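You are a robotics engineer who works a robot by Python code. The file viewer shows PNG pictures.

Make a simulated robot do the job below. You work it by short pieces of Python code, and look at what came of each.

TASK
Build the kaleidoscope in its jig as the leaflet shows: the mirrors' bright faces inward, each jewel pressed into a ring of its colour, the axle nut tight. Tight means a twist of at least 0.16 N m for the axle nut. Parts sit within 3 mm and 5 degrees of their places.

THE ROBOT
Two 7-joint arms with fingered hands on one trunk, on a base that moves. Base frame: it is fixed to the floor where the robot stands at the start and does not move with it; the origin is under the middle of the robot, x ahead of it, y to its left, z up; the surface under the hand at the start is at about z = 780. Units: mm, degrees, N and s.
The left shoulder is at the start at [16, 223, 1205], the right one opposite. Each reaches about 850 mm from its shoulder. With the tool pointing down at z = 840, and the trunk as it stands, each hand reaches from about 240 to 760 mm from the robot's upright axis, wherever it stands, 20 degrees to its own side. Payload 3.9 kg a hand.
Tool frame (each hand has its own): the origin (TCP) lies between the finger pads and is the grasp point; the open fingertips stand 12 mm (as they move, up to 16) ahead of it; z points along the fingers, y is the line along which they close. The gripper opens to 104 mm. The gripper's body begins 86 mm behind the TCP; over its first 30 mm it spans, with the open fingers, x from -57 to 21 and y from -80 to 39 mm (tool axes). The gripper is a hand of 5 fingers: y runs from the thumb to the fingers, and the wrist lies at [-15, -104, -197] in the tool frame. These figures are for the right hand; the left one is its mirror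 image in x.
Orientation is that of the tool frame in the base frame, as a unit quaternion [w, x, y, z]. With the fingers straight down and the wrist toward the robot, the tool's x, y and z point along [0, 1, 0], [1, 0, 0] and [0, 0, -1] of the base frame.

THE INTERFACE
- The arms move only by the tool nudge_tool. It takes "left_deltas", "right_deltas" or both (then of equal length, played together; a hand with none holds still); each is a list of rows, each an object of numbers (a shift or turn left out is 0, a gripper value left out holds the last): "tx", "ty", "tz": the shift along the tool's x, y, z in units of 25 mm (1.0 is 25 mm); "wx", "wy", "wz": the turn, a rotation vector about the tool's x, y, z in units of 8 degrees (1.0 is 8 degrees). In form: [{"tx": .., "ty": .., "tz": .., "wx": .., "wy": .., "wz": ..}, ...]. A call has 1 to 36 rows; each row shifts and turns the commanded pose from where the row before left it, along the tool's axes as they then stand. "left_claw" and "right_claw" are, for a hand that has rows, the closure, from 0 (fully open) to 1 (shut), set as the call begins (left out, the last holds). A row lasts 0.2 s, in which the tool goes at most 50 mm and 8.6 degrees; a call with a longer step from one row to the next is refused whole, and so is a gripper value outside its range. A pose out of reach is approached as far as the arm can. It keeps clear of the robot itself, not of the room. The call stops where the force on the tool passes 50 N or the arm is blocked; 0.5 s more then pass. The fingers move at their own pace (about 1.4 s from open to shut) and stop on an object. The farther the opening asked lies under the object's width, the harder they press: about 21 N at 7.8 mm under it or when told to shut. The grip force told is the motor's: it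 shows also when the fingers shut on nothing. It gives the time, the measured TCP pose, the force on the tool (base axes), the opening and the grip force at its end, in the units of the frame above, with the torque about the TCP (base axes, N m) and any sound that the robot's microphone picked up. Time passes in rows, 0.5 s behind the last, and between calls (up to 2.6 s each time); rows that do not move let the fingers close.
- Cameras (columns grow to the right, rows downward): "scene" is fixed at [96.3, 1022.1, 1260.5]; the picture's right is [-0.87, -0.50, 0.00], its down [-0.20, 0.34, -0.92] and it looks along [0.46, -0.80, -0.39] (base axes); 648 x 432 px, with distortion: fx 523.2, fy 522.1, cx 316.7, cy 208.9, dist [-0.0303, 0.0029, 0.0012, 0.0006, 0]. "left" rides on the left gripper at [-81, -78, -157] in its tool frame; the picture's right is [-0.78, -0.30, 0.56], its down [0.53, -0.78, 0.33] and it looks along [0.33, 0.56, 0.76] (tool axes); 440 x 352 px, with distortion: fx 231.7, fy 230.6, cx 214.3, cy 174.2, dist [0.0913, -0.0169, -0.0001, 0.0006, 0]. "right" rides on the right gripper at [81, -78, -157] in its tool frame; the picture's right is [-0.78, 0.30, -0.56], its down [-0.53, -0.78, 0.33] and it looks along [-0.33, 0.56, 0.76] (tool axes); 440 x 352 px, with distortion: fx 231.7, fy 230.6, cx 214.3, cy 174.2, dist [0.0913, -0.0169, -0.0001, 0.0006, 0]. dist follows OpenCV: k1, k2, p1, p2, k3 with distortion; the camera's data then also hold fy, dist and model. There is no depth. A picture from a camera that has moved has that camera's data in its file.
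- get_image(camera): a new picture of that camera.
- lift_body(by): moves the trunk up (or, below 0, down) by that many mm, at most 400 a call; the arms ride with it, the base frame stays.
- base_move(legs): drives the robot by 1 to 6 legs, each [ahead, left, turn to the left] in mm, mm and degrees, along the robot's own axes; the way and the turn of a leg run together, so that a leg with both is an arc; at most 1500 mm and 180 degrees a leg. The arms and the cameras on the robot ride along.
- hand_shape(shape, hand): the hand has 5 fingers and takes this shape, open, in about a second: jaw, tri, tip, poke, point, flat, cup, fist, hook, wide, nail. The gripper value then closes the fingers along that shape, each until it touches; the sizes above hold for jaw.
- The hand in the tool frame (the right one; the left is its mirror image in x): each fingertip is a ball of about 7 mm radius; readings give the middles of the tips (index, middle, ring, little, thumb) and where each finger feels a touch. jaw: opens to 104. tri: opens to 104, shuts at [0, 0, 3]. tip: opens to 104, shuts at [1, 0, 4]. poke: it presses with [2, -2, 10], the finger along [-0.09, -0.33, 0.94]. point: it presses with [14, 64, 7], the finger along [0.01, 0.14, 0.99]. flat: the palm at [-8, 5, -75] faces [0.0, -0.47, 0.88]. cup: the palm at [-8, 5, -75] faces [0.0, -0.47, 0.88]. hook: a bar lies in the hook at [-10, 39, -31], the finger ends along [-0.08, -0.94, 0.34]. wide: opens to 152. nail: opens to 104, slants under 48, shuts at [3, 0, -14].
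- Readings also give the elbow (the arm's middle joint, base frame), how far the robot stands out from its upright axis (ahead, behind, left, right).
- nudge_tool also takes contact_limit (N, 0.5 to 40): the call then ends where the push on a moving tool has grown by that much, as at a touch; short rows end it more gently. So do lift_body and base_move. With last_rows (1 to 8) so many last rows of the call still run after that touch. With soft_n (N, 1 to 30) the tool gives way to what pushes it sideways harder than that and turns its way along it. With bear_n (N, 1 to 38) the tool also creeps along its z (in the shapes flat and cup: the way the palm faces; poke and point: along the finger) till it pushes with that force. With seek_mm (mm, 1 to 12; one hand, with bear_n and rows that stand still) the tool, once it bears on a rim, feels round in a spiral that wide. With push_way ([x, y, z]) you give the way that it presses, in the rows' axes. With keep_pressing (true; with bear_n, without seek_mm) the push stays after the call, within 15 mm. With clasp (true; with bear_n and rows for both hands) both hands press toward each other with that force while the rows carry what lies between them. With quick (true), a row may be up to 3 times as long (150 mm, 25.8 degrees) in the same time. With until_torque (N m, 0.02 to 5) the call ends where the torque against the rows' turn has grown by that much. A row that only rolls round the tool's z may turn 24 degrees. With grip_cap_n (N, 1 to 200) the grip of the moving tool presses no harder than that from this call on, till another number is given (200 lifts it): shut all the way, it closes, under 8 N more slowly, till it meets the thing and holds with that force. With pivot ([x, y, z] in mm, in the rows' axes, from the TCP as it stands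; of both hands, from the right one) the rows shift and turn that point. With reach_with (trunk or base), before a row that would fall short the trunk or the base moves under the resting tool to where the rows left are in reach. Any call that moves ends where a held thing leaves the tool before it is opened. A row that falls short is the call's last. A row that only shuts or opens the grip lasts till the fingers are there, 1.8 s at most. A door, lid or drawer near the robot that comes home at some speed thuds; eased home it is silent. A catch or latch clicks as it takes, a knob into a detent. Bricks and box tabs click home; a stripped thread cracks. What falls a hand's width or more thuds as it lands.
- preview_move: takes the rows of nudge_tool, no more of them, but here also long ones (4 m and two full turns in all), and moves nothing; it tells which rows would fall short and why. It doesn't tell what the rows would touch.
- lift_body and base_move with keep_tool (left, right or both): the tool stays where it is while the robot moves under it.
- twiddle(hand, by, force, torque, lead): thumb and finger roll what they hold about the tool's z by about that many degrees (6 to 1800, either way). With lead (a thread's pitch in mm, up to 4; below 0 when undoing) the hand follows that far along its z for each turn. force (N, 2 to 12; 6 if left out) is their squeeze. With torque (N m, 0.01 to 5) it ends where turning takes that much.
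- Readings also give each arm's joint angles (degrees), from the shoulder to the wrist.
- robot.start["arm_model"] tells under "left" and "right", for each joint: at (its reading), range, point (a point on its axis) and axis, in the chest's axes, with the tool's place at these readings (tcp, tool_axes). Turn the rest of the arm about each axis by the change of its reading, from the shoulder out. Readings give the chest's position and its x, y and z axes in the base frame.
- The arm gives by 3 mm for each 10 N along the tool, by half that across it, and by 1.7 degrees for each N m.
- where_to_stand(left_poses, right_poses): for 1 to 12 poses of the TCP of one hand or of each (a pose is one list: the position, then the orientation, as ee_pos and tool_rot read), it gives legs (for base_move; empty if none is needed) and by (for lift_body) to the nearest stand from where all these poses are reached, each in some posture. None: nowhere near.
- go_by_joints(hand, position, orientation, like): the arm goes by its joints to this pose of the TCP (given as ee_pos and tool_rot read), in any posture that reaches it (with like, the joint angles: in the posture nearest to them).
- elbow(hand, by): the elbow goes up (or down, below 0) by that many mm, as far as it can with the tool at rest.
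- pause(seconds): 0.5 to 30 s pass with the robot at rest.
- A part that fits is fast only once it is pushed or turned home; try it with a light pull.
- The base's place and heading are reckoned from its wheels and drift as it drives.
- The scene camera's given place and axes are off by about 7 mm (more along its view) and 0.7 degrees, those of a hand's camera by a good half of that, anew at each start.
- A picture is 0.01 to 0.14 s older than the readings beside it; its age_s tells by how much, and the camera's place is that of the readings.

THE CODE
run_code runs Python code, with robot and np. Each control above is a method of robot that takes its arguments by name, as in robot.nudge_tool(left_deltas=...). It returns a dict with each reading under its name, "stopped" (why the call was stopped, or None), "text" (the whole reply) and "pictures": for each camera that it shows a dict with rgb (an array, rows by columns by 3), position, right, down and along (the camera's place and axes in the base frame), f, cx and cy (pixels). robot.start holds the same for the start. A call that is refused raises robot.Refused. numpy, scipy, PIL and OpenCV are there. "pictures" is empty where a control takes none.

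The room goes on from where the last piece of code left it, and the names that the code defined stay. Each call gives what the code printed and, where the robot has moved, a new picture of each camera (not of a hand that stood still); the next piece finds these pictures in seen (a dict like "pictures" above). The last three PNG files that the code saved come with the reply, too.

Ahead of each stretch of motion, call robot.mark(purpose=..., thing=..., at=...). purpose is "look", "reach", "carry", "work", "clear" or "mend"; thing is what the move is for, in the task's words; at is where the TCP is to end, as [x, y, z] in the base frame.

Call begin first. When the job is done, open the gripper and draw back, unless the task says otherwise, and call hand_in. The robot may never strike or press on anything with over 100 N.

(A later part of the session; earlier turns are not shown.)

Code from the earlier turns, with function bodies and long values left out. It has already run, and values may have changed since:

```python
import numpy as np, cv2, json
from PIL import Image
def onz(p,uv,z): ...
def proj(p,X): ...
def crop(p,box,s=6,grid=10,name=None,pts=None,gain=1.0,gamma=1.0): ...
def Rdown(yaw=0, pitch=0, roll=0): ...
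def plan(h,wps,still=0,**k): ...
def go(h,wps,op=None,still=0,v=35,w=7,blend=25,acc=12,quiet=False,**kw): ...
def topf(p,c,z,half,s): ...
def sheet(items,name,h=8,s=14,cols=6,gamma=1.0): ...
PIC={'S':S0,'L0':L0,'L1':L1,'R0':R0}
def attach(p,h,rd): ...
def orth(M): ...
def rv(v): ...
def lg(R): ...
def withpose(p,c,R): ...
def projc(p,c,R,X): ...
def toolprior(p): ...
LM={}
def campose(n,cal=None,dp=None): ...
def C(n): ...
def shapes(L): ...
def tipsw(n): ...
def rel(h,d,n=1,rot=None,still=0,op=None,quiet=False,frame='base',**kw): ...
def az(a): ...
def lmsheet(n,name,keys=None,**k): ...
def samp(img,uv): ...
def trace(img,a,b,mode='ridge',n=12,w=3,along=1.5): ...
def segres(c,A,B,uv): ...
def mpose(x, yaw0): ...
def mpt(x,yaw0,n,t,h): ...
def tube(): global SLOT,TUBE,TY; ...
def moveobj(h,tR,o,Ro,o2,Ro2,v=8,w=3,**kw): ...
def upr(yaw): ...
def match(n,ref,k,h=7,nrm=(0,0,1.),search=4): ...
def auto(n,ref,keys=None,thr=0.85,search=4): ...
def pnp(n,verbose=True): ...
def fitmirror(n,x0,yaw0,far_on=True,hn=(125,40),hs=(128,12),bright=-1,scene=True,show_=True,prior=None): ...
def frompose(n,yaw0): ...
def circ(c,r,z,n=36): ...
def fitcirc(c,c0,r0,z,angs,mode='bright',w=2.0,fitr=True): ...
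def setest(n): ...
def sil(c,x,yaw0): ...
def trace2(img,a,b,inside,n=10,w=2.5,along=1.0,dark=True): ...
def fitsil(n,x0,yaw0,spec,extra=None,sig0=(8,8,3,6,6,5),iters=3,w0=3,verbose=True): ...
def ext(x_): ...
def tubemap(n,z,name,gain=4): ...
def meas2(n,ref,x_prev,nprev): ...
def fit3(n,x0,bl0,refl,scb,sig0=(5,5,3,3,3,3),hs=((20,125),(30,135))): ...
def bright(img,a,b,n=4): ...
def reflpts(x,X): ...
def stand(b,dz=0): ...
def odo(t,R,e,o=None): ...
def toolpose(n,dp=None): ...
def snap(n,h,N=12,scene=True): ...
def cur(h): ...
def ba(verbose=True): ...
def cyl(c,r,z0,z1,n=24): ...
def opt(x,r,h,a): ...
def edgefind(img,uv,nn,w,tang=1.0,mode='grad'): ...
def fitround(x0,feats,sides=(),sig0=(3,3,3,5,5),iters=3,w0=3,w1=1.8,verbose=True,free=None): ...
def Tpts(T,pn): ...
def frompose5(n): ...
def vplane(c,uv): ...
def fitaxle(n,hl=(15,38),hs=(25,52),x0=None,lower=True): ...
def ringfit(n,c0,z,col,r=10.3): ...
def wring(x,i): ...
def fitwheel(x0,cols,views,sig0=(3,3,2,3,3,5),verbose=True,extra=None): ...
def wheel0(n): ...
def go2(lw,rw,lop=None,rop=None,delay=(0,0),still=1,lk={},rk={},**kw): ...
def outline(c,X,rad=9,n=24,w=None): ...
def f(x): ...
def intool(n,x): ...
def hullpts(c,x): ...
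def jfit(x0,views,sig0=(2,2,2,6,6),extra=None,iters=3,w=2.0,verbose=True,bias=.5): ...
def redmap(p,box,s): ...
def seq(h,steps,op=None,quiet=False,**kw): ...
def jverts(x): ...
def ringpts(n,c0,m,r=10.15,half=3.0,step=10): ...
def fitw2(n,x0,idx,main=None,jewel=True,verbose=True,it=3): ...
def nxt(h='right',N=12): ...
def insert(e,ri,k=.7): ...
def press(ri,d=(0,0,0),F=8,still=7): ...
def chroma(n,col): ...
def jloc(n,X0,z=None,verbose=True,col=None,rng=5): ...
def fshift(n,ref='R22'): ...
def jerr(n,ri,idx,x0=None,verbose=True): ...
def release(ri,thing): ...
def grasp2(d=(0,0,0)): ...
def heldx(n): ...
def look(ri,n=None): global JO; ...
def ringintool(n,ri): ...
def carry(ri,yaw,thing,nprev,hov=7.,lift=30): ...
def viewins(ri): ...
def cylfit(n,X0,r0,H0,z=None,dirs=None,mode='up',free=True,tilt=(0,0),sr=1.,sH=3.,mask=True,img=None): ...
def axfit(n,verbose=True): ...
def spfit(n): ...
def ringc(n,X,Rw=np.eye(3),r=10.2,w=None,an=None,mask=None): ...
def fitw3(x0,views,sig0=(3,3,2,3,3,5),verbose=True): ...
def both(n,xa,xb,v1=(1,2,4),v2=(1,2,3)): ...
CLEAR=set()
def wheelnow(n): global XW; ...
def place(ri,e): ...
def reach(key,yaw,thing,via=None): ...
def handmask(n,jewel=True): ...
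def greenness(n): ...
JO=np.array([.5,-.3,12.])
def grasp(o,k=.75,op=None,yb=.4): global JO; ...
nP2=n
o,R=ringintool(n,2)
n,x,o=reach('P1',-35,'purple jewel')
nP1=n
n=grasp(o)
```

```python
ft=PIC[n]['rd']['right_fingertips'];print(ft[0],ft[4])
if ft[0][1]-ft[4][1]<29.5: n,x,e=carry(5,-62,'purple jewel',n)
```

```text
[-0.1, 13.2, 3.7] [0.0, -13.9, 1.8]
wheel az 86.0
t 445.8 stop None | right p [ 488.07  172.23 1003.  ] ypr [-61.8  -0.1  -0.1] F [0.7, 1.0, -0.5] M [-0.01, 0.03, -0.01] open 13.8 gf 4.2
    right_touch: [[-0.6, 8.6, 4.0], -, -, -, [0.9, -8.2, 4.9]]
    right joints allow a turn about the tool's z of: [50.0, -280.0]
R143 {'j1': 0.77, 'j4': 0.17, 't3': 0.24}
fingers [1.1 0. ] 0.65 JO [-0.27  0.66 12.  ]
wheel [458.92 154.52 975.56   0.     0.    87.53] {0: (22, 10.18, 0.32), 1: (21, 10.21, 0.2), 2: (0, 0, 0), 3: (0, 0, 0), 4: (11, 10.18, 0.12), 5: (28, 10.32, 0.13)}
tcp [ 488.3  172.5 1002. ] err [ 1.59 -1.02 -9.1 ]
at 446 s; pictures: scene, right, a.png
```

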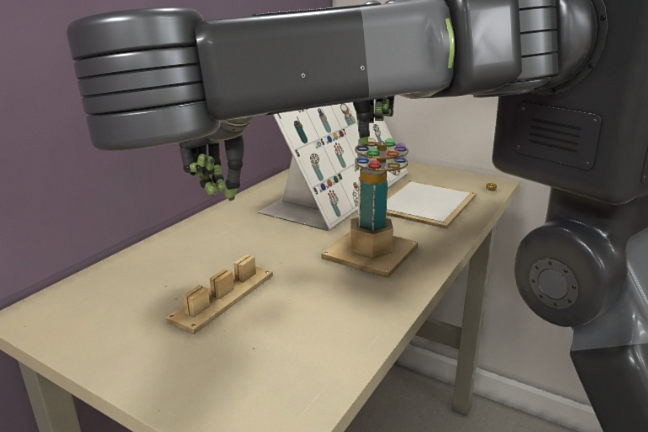

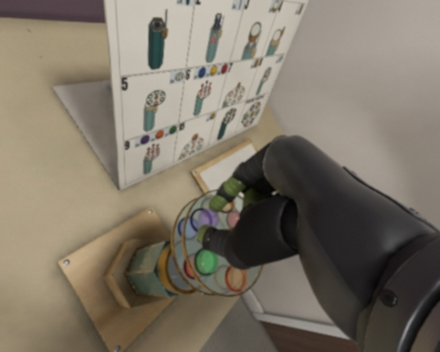

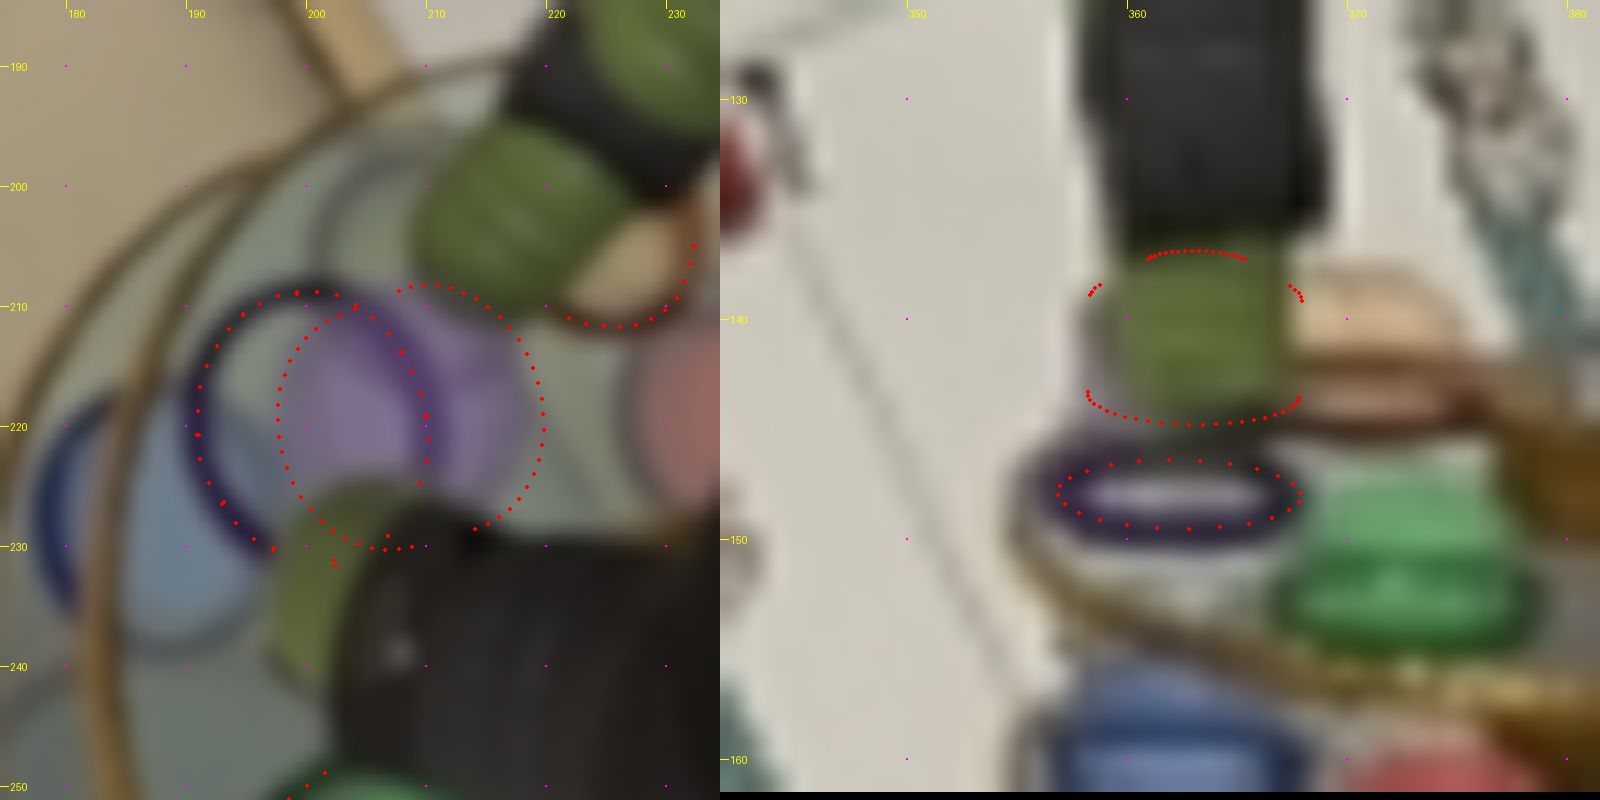

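```python
n,e=place(5,e)
```

```text
t 446.5 stop None | right p [488.07 171.53 995.9 ] ypr [-61.8   0.   -0.1] F [-0.7, -0.3, 0.1] M [-0.02, 0.01, 0.01] open 13.8 gf 5.1
    right_touch: [[0.3, 8.6, 3.5], -, -, -, [0.9, -8.2, 4.8]]
    right joints allow a turn about the tool's z of: [50.0, -280.0]
R144 {'j1': 0.74, 'j4': 0.21, 't3': 0.13}
fingers [1.2 0. ] 0.65 JO [-0.27  0.71 12.  ]
wheel [458.87 154.79 975.56   0.     0.    87.57] {0: (20, 10.13, 0.25), 1: (20, 10.17, 0.36), 2: (0, 0, 0), 3: (0, 0, 0), 4: (14, 10.14, 0.25), 5: (24, 10.2, 0.13)}
tcp [488.4 171.1 995.5] err [ 1.37  0.63 -2.65]
CHECK
at 447 s; pictures: scene, right, a.png, b.png
```

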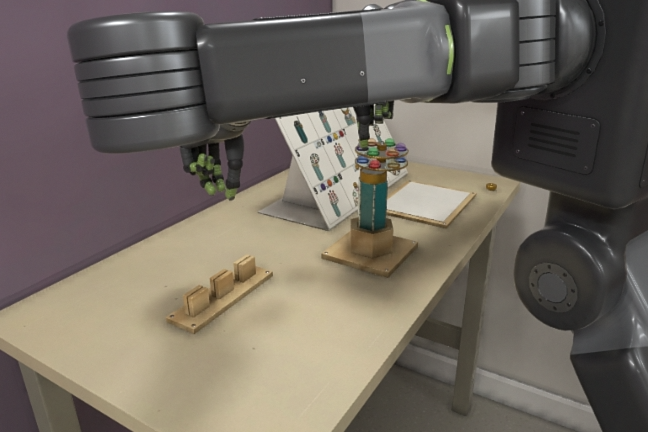

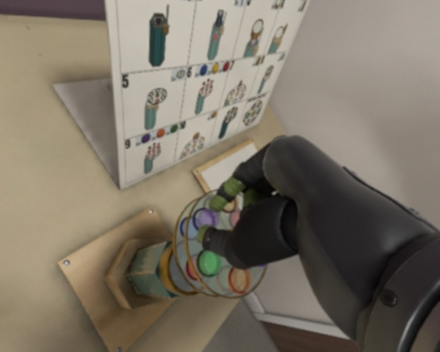

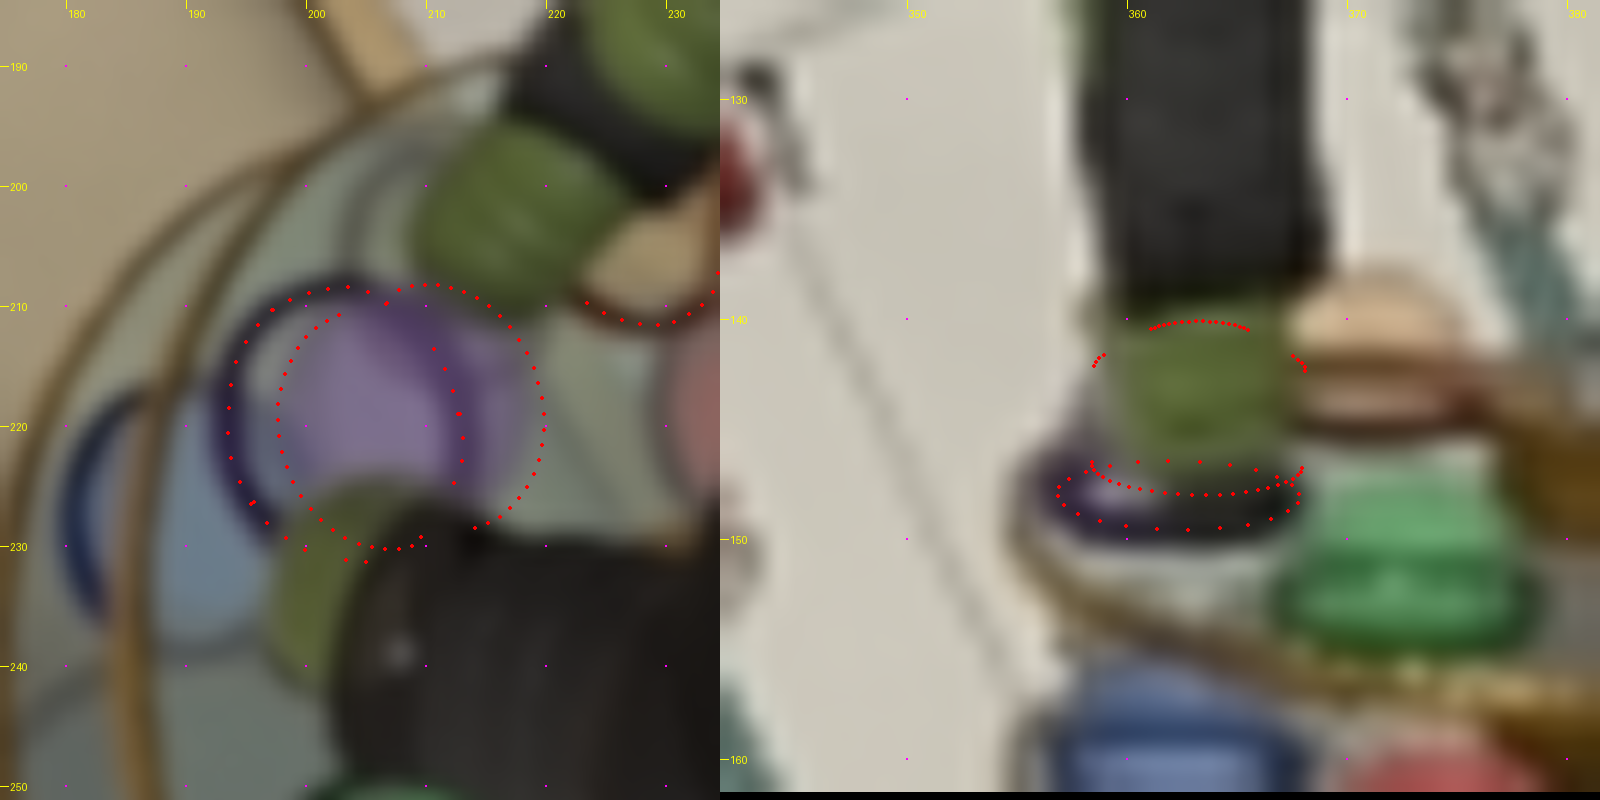

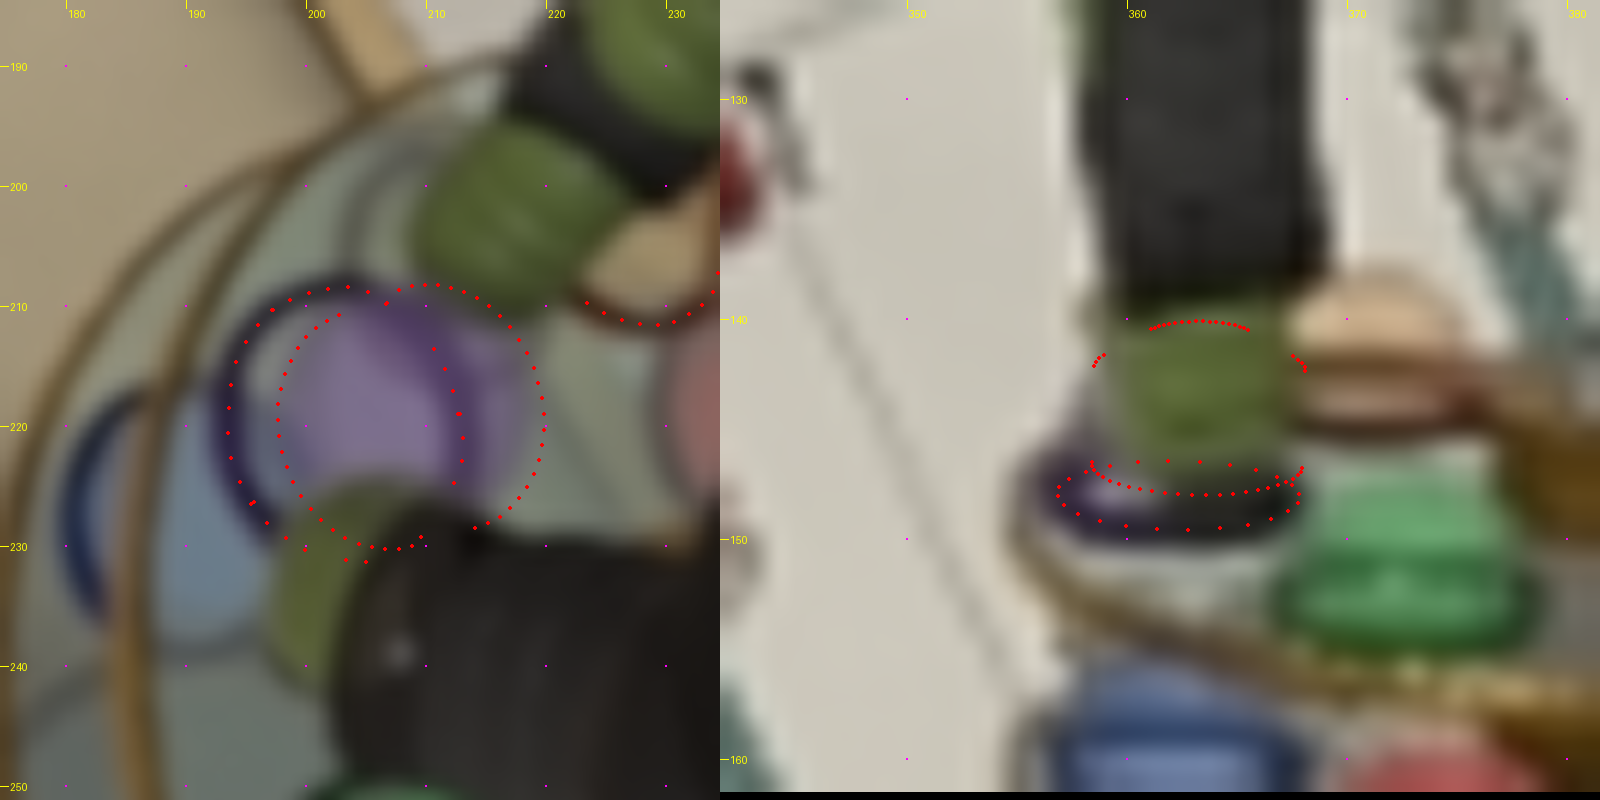

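```python
r=seq('right',[([e[0]*.8,e[1]*.8,0],1),([0,0,-.8],1),([0,0,-4.2],3)],contact_limit=2);n=viewins(5)
```

```text
t 448.3 stop stopped in row 5 (right hand): the force on the tool changed by as much as was asked; the commanded pose now lies on the row's line, as far along as the tool got | right p [490.37 171.65 992.2 ] ypr [-61.8  -0.1  -0.1] F [0.3, 0.4, 1.3] M [-0.03, -0.01, 0.0] open 12.0 gf 5.5
    right_touch: [[-0.2, 9.8, 4.7], -, -, -, [1.3, -7.7, 5.5]]
    right joints allow a turn about the tool's z of: [50.0, -280.0]
    stopped in row 5 (right hand): the force on the tool changed by as much as was asked; the commanded pose now lies on the row's line, as far along as the tool got
tcp [490.4 171.7 992.5]
at 448 s; pictures: scene, right, a.png
```

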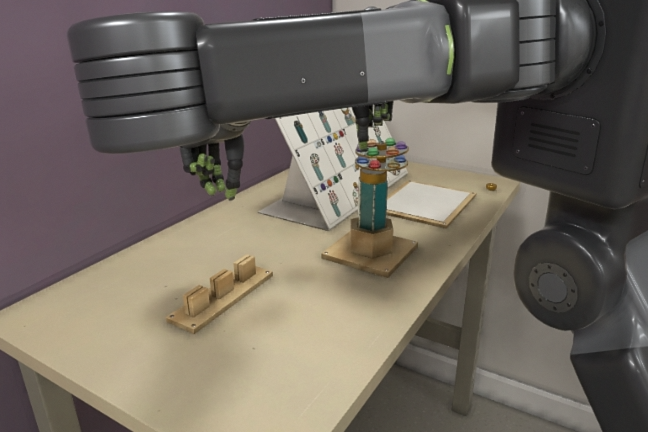

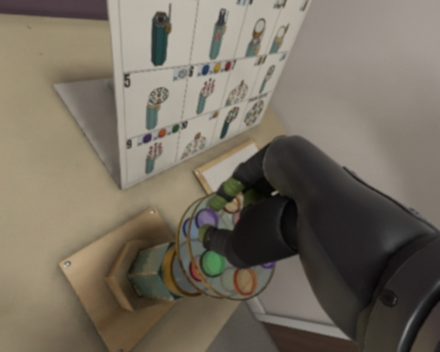

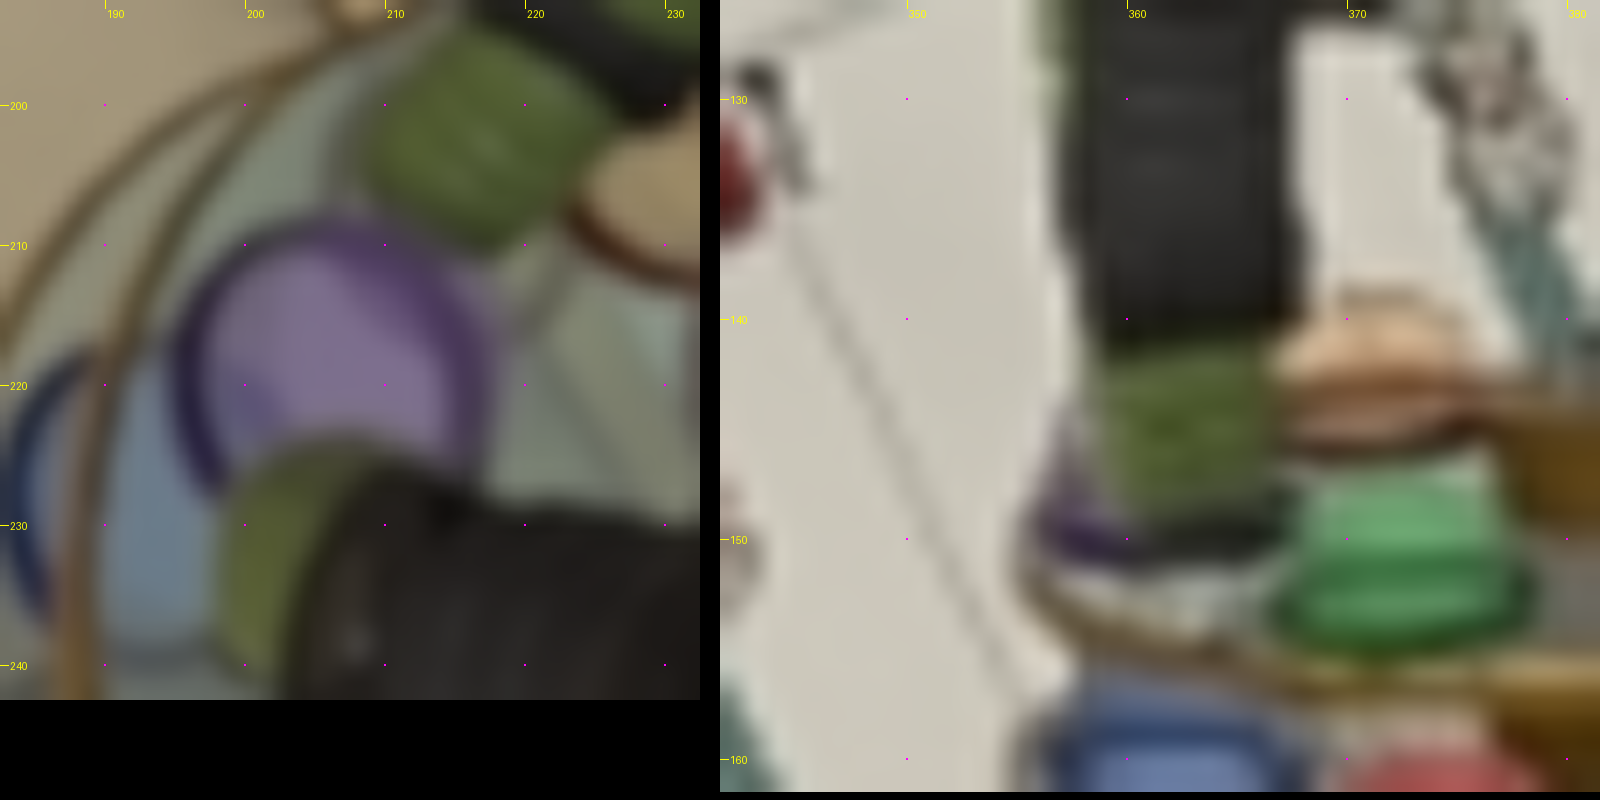

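```python
p,R=cur('right')
robot.mark(purpose='work',thing='purple jewel',at=[round(float(v),1) for v in p+[0,0,6]])
r=seq('right',[([0,0,0],2),(R@np.array([JO[0]-.3,JO[1]+.4,0])+[0,0,12],3)],op=21)
n=viewins(5);o,R=ringintool(n,5)
```

```text
t 450.4 stop None | right p [ 490.19  169.65 1004.1 ] ypr [-61.8  -0.1  -0.1] F [0.4, -0.6, 0.4] M [0.02, -0.03, 0.03] open 19.8 gf 0.0
    right joints allow a turn about the tool's z of: [50.0, -280.0]
tcp [ 489.5  170.2 1003.7]
wheel [457.77 154.69 975.56   0.     0.    85.65] {0: (22, 10.17, 0.26), 1: (21, 10.3, 0.31), 2: (0, 0, 0), 3: (0, 0, 0), 4: (18, 10.31, 0.31), 5: (29, 10.21, 0.24)}
ring in tool [-0.3  0.2 22.8]
at 450 s; pictures: scene, right, a.png
```

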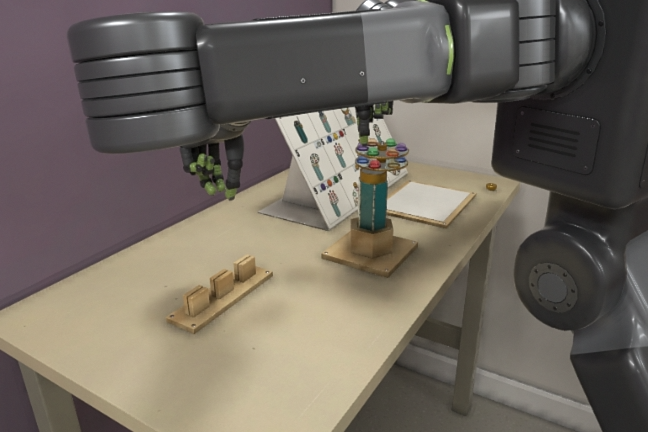

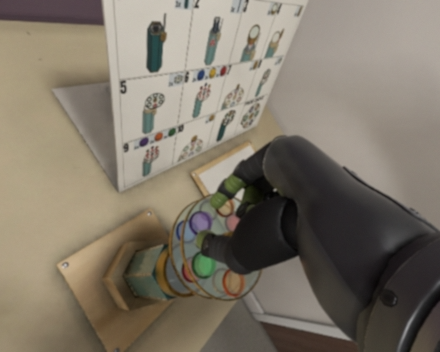

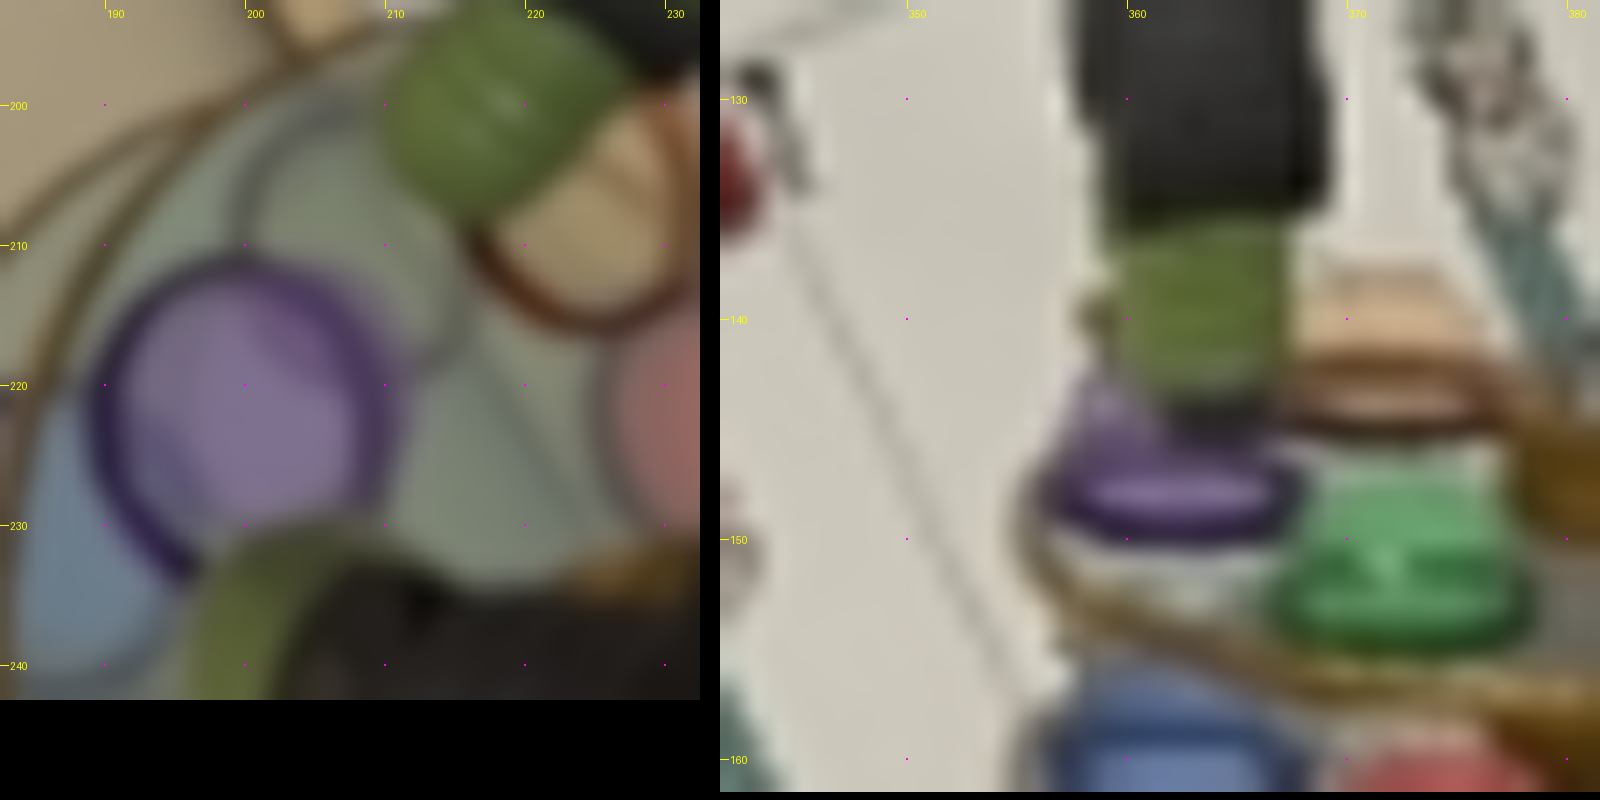

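```python
ok=press(5,R@np.array([o[0]-.5,o[1]+1.1,0])*.6)
```

```text
t 452.9 stop None | right p [490.5  167.75 997.3 ] ypr [-61.9  -0.2   0.1] F [0.5, 0.0, 8.0] M [-0.03, 0.0, -0.01] open 0.0 gf 5.0
    right joints allow a turn about the tool's z of: [50.0, -280.0]
    heard: snap
SNAP
at 453 s; pictures: scene, right, a.png
```

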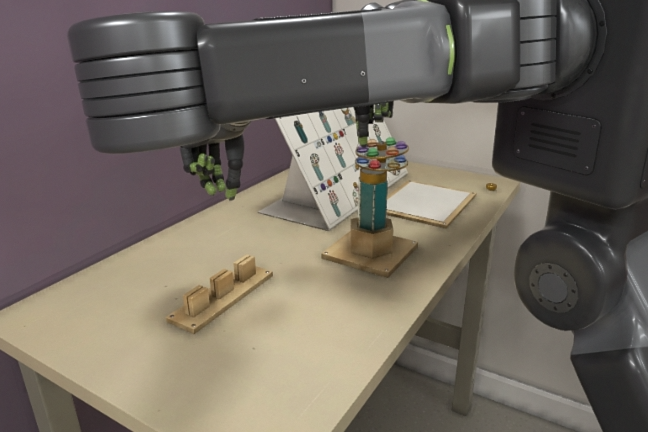

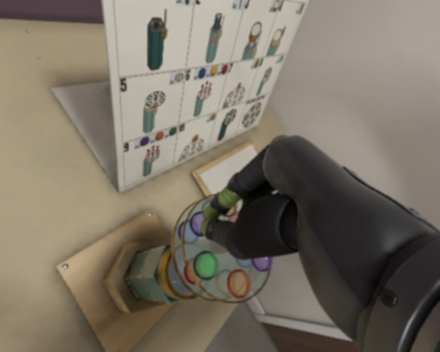

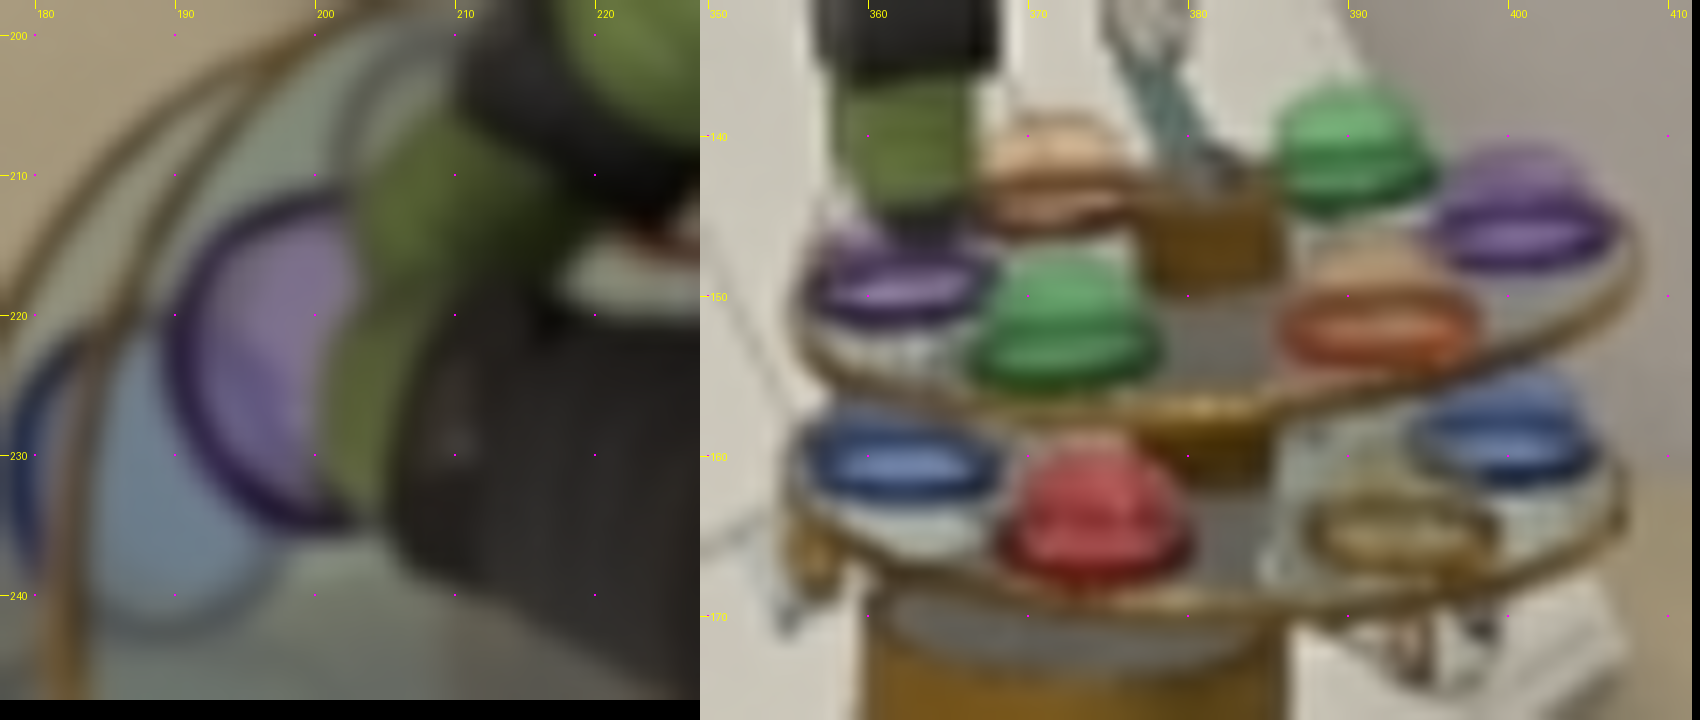

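```python
CLEAR.add(5)
W=Image.new('RGB',(1800,1300))
W.paste(crop(PIC[nP1],(0,0,300,160),6),(0,0))
x0=0
for k in [nP2,'R133','R132']:
    try:
        u,v=np.round(proj(C(k),LM['nut'])).astype(int);print(k,u,v)
        W.paste(crop(PIC[k],(u-25,min(v-20,318),u+25,min(v+20,352)),9,gain=1.3),(x0,965));x0+=460
    except Exception as ex: print(k,ex)
W.save('a.png')
L=[]
for k in PIC:
    try:
        c=C(k);uv=proj(c,LM['nut']);d=np.linalg.norm(LM['nut']-c['position']);h,w=PIC[k]['f32'].shape[:2]
        if 8<uv[0]<w-8 and 8<uv[1]<h-8 and np.dot(LM['nut']-c['position'],c['along'])>0 and d<420: L.append((round(d),k,np.round(uv)))
    except Exception as ex: pass
print(sorted(L,key=lambda a:a[0])[:20])
```

```text
R130 293 344
R133 305 349
R132 307 350
[(277, 'R95', array([192., 297.])), (277, 'R96', array([196., 274.])), (278, 'R94', array([189., 313.])), (294, 'R130', array([293., 344.]))]
at 453 s; pictures: a.png
```

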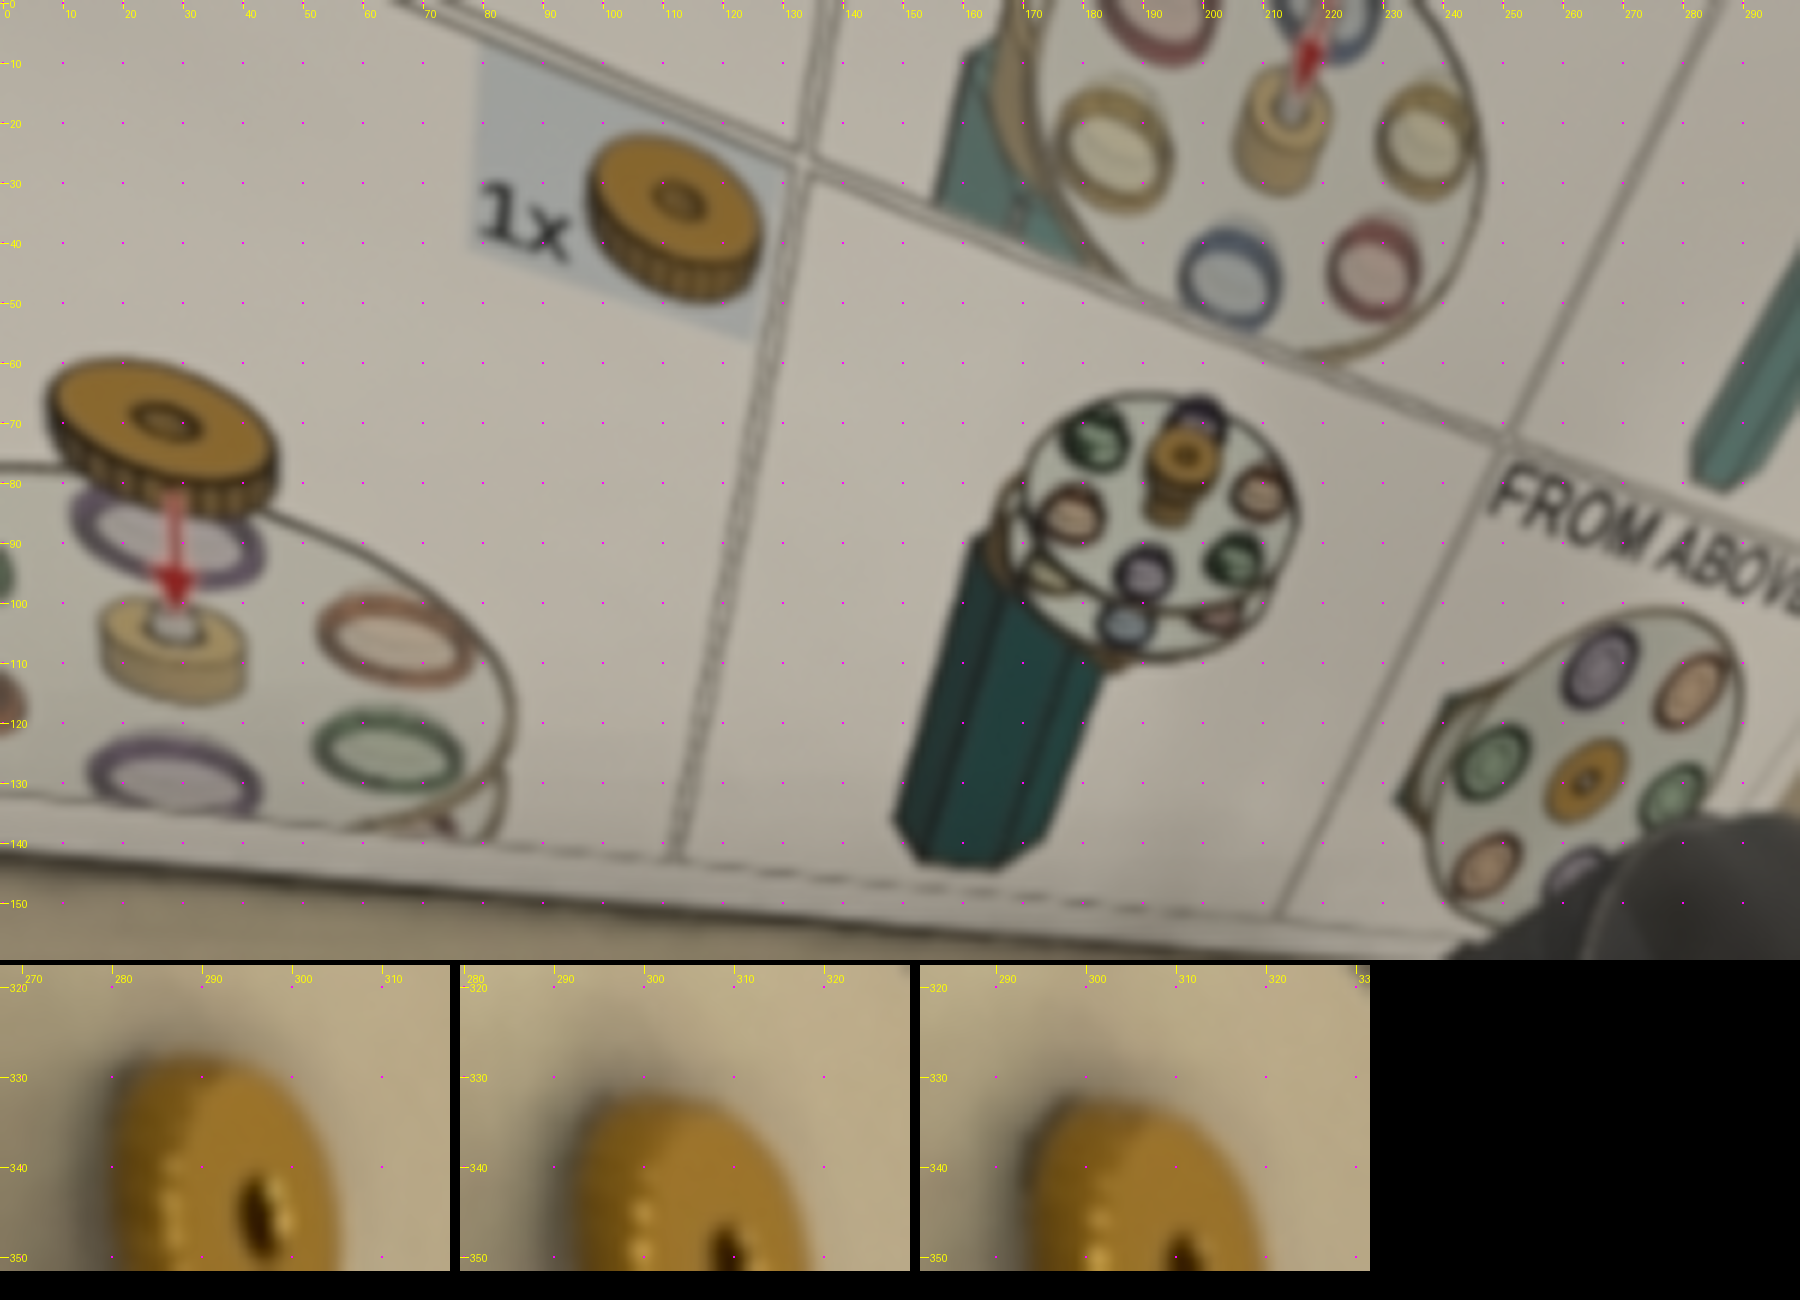

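```python
W=Image.new('RGB',(1800,1200))
for i,k in enumerate(['R94','R95','R96']):
    u,v=np.round(proj(C(k),LM['nut'])).astype(int)
    W.paste(crop(PIC[k],(u-21,v-21,u+21,v+21),14,gain=1.3),(600*i,0))
cs=C('S'+n);u,v=np.round(proj(cs,LM['nut'])).astype(int)
W.paste(crop(cs,(u-12,v-10,u+12,v+10),28,gain=1.2),(0,610))
W.paste(crop(C('S'+nP1),(370,134,394,154),28,gain=1.2),(700,610))
W.save('a.png')
```

```text
at 453 s; pictures: a.png
```

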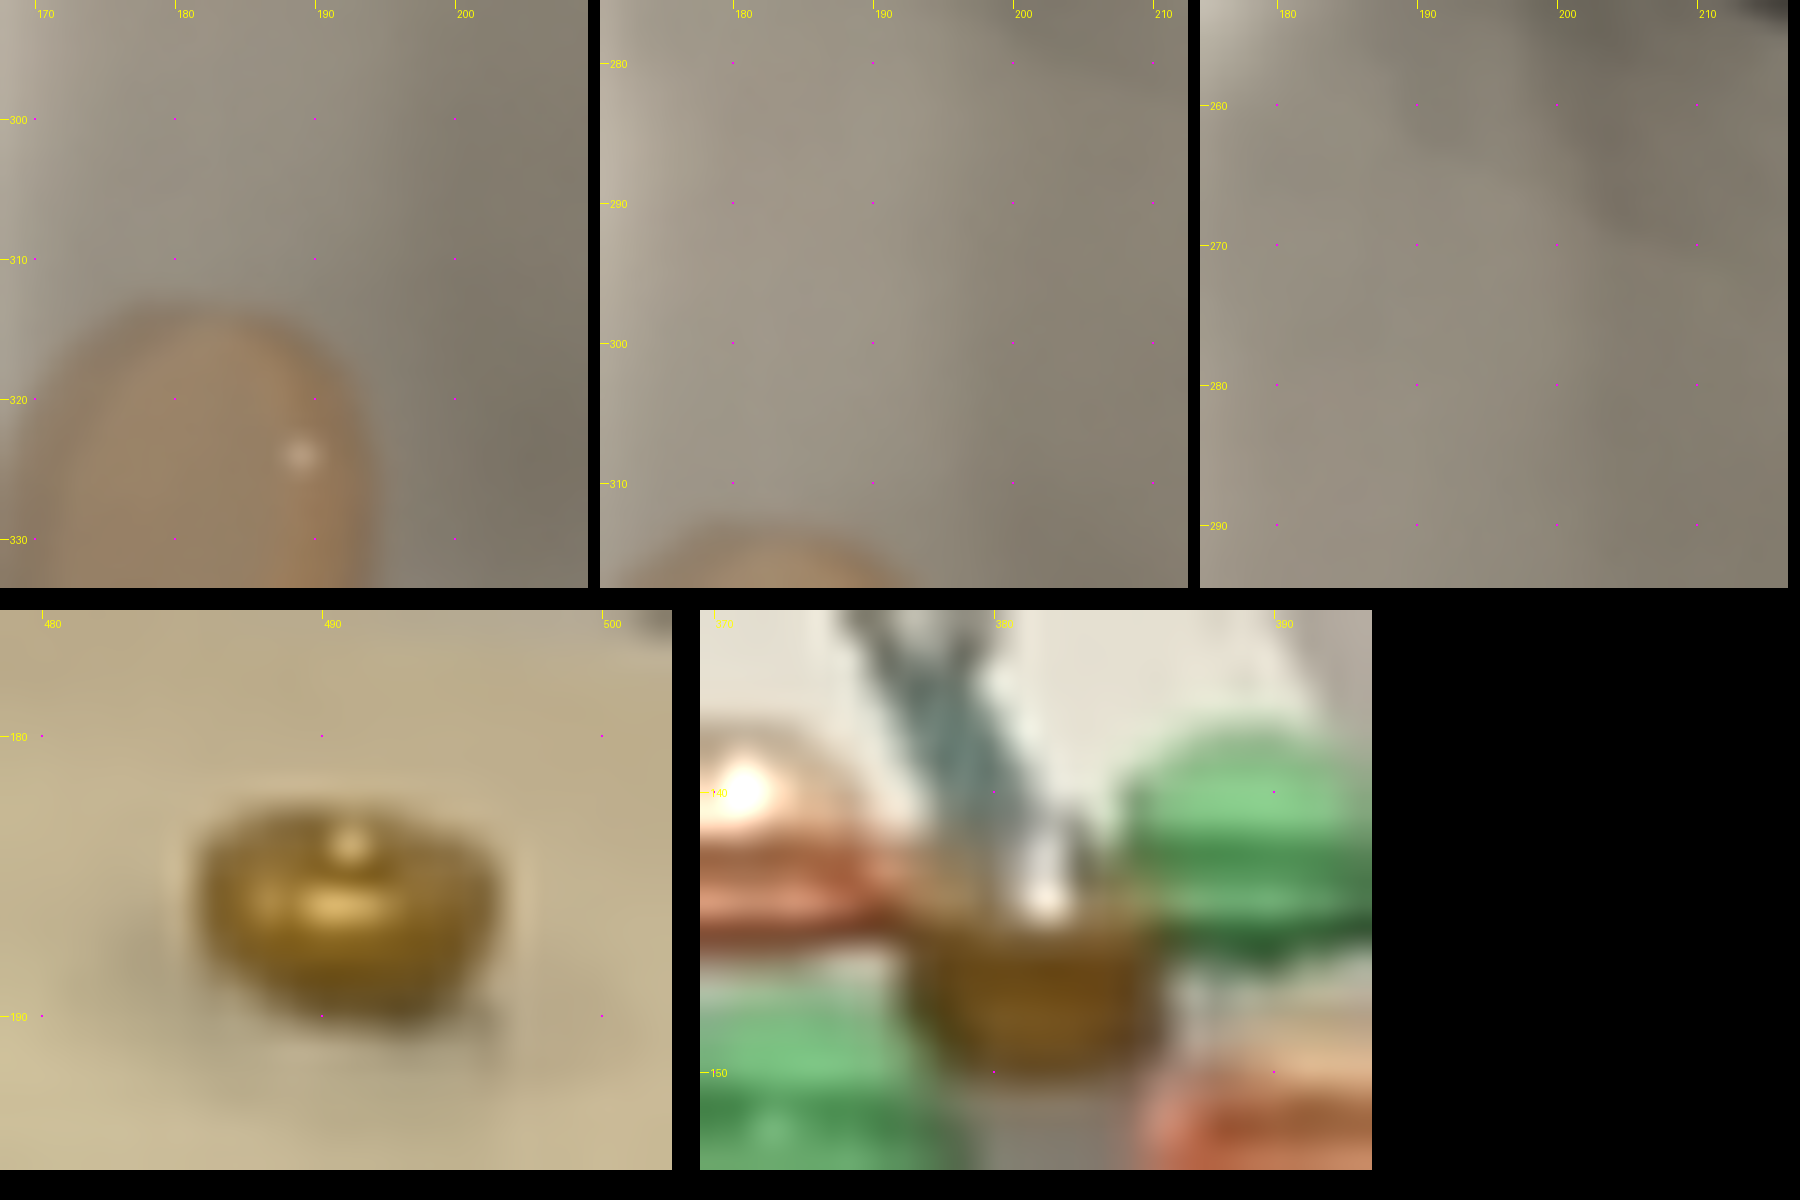

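```python
cs=C('S'+n)
for z in (788,790,792,794): print(z,np.round(onz(C('R130'),(296.4,345.4),z),1),np.round(onz(cs,(491,184.6),z),1))
def drawnut(k,x,r,h0,h1,box,s):
    c=C(k);an=np.arange(0,360,12)
    return crop(c,box,s,gain=1.3,pts=np.r_[proj(c,opt(x,r,h0,an)),proj(c,opt(x,r,h1,an)),proj(c,opt(x,3.3,h1,an[::2])),proj(c,opt(x,8.5,0,an[::2]))])
X=onz(C('R130'),(296.4,345.4),791.5);x=np.r_[X[:2],779.5,0,0]
W=Image.new('RGB',(1800,800));W.paste(drawnut('R130',x,13,4,12,(270,320,312,352),20),(0,0));W.paste(drawnut('S'+n,x,13,4,12,(479,176,503,196),36),(860,0));W.save('a.png')
```

```text
788 [ 331.8 -271.8  788. ] [ 335.1 -276.9  788. ]
790 [ 332.6 -269.5  790. ] [ 334.  -271.4  790. ]
792 [ 333.3 -267.2  792. ] [ 333.  -265.9  792. ]
794 [ 334.1 -264.9  794. ] [ 332.  -260.4  794. ]
at 453 s; pictures: a.png
```

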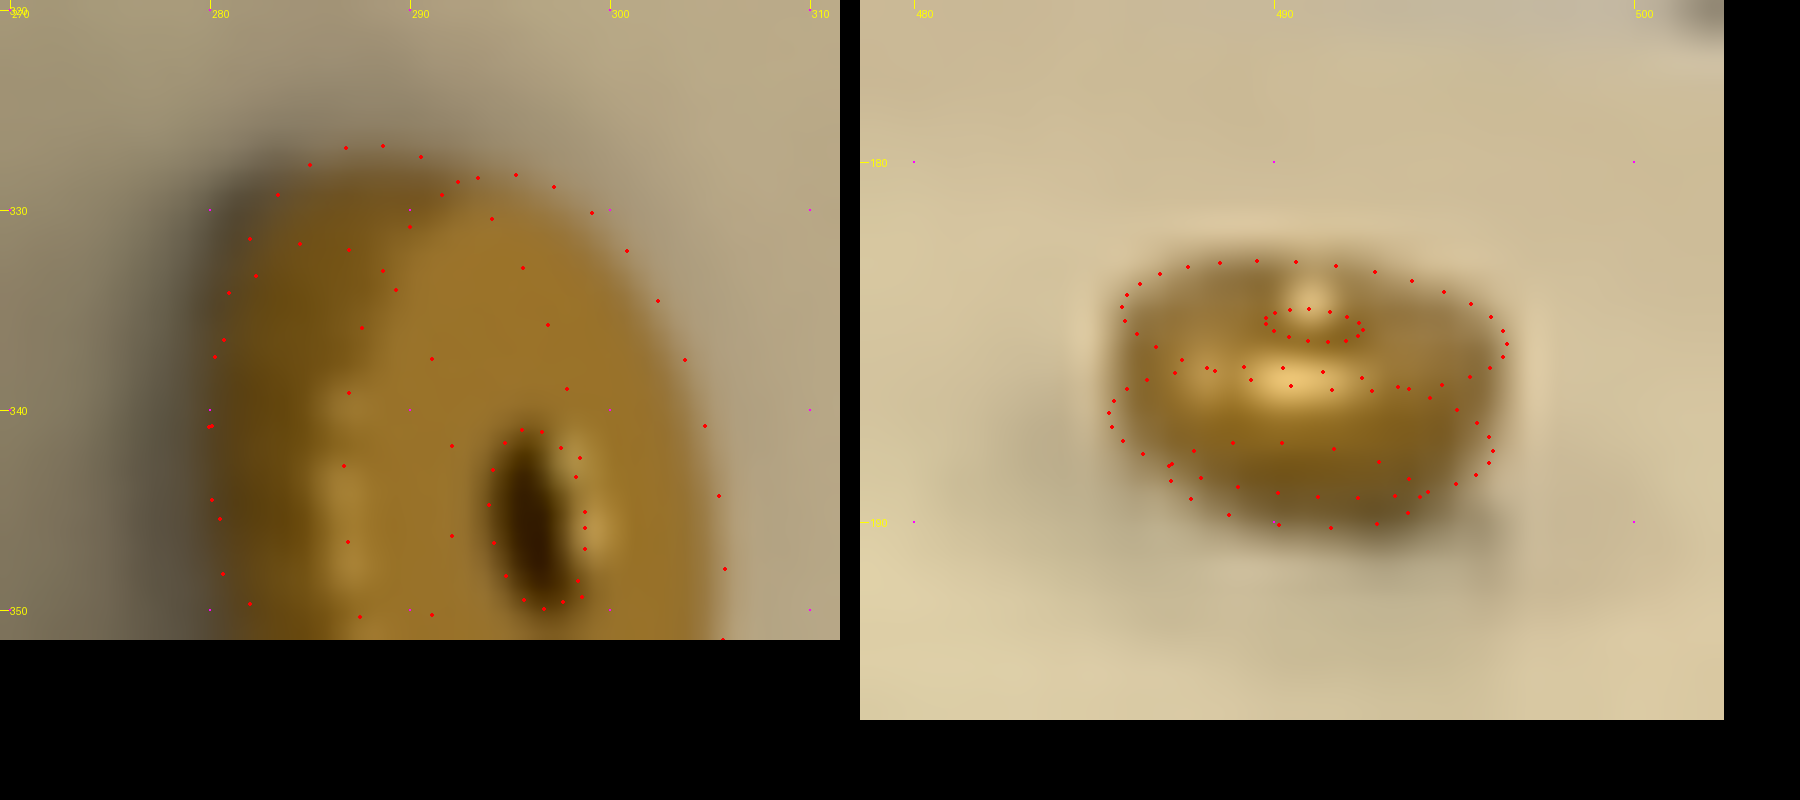

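```python
LM['nut']=np.array([333.2,-267.8,791.5])
p,R=cur('right');Rg=Rdown(-5,0,0);tgt=np.r_[LM['nut'][:2]+[1.,1.],813.];Rh=rv(lg(Rg@R.T)*.2)@R
wps=[(np.r_[p[:2],1030.],R),(np.array([462,85,1030.]),Rh),(tgt+[0,0,50],Rg),(tgt,Rg)]
rows=plan('right',wps,v=38,blend=30,acc=9);tx=robot.preview_move(right_deltas=rows)['text'];print(len(rows),tx)
if tx.startswith('every row'):
    robot.mark(purpose='reach',thing='axle nut',at=[333.2,-267.8,791.6])
    r=go('right',wps,op=37,v=38,blend=30,acc=9,still=1)
    n=nxt(N=8);print(PIC[n]['rd']['right_joint angles'],PIC[n]['rd']['right_fingertips'])
    x=np.r_[LM['nut'][:2],779.5,0,0]
    W=Image.new('RGB',(1800,900));W.paste(drawnut(n,x,12.7,4,12,(170,185,240,255),12),(0,0));W.paste(crop(PIC['S'+n],(350,130,412,175),15),(860,0));W.save('a.png')
```

```text
19 every row is in reach
right fingertips at the last pose, as now bent (base frame): [[334.0, -269.0, 805.0], [327.0, -279.0, 863.0], [323.0, -295.0, 871.0], [321.0, -306.0, 876.0], [324.0, -270.0, 806.0]]
t 457.7 stop None | right p [ 333.13 -266.38  809.  ] ypr [-4.9  0.1  0.2] F [-0.1, 0.0, 0.1] M [-0.02, 0.01, -0.01] open 38.3 gf 0.1
    right joints allow a turn about the tool's z of: [0.0, 0.0]
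[87.6, 74.4, -123.9, 96.2, 74.4, -16.6, 13.5] [[0.3, 25.5, 4.2], [-8.1, -4.2, -46.3], [-25.8, -6.5, -54.8], [-36.0, -7.8, -62.1], [0.3, -26.9, 2.7]]
at 458 s; pictures: scene, right, a.png
```

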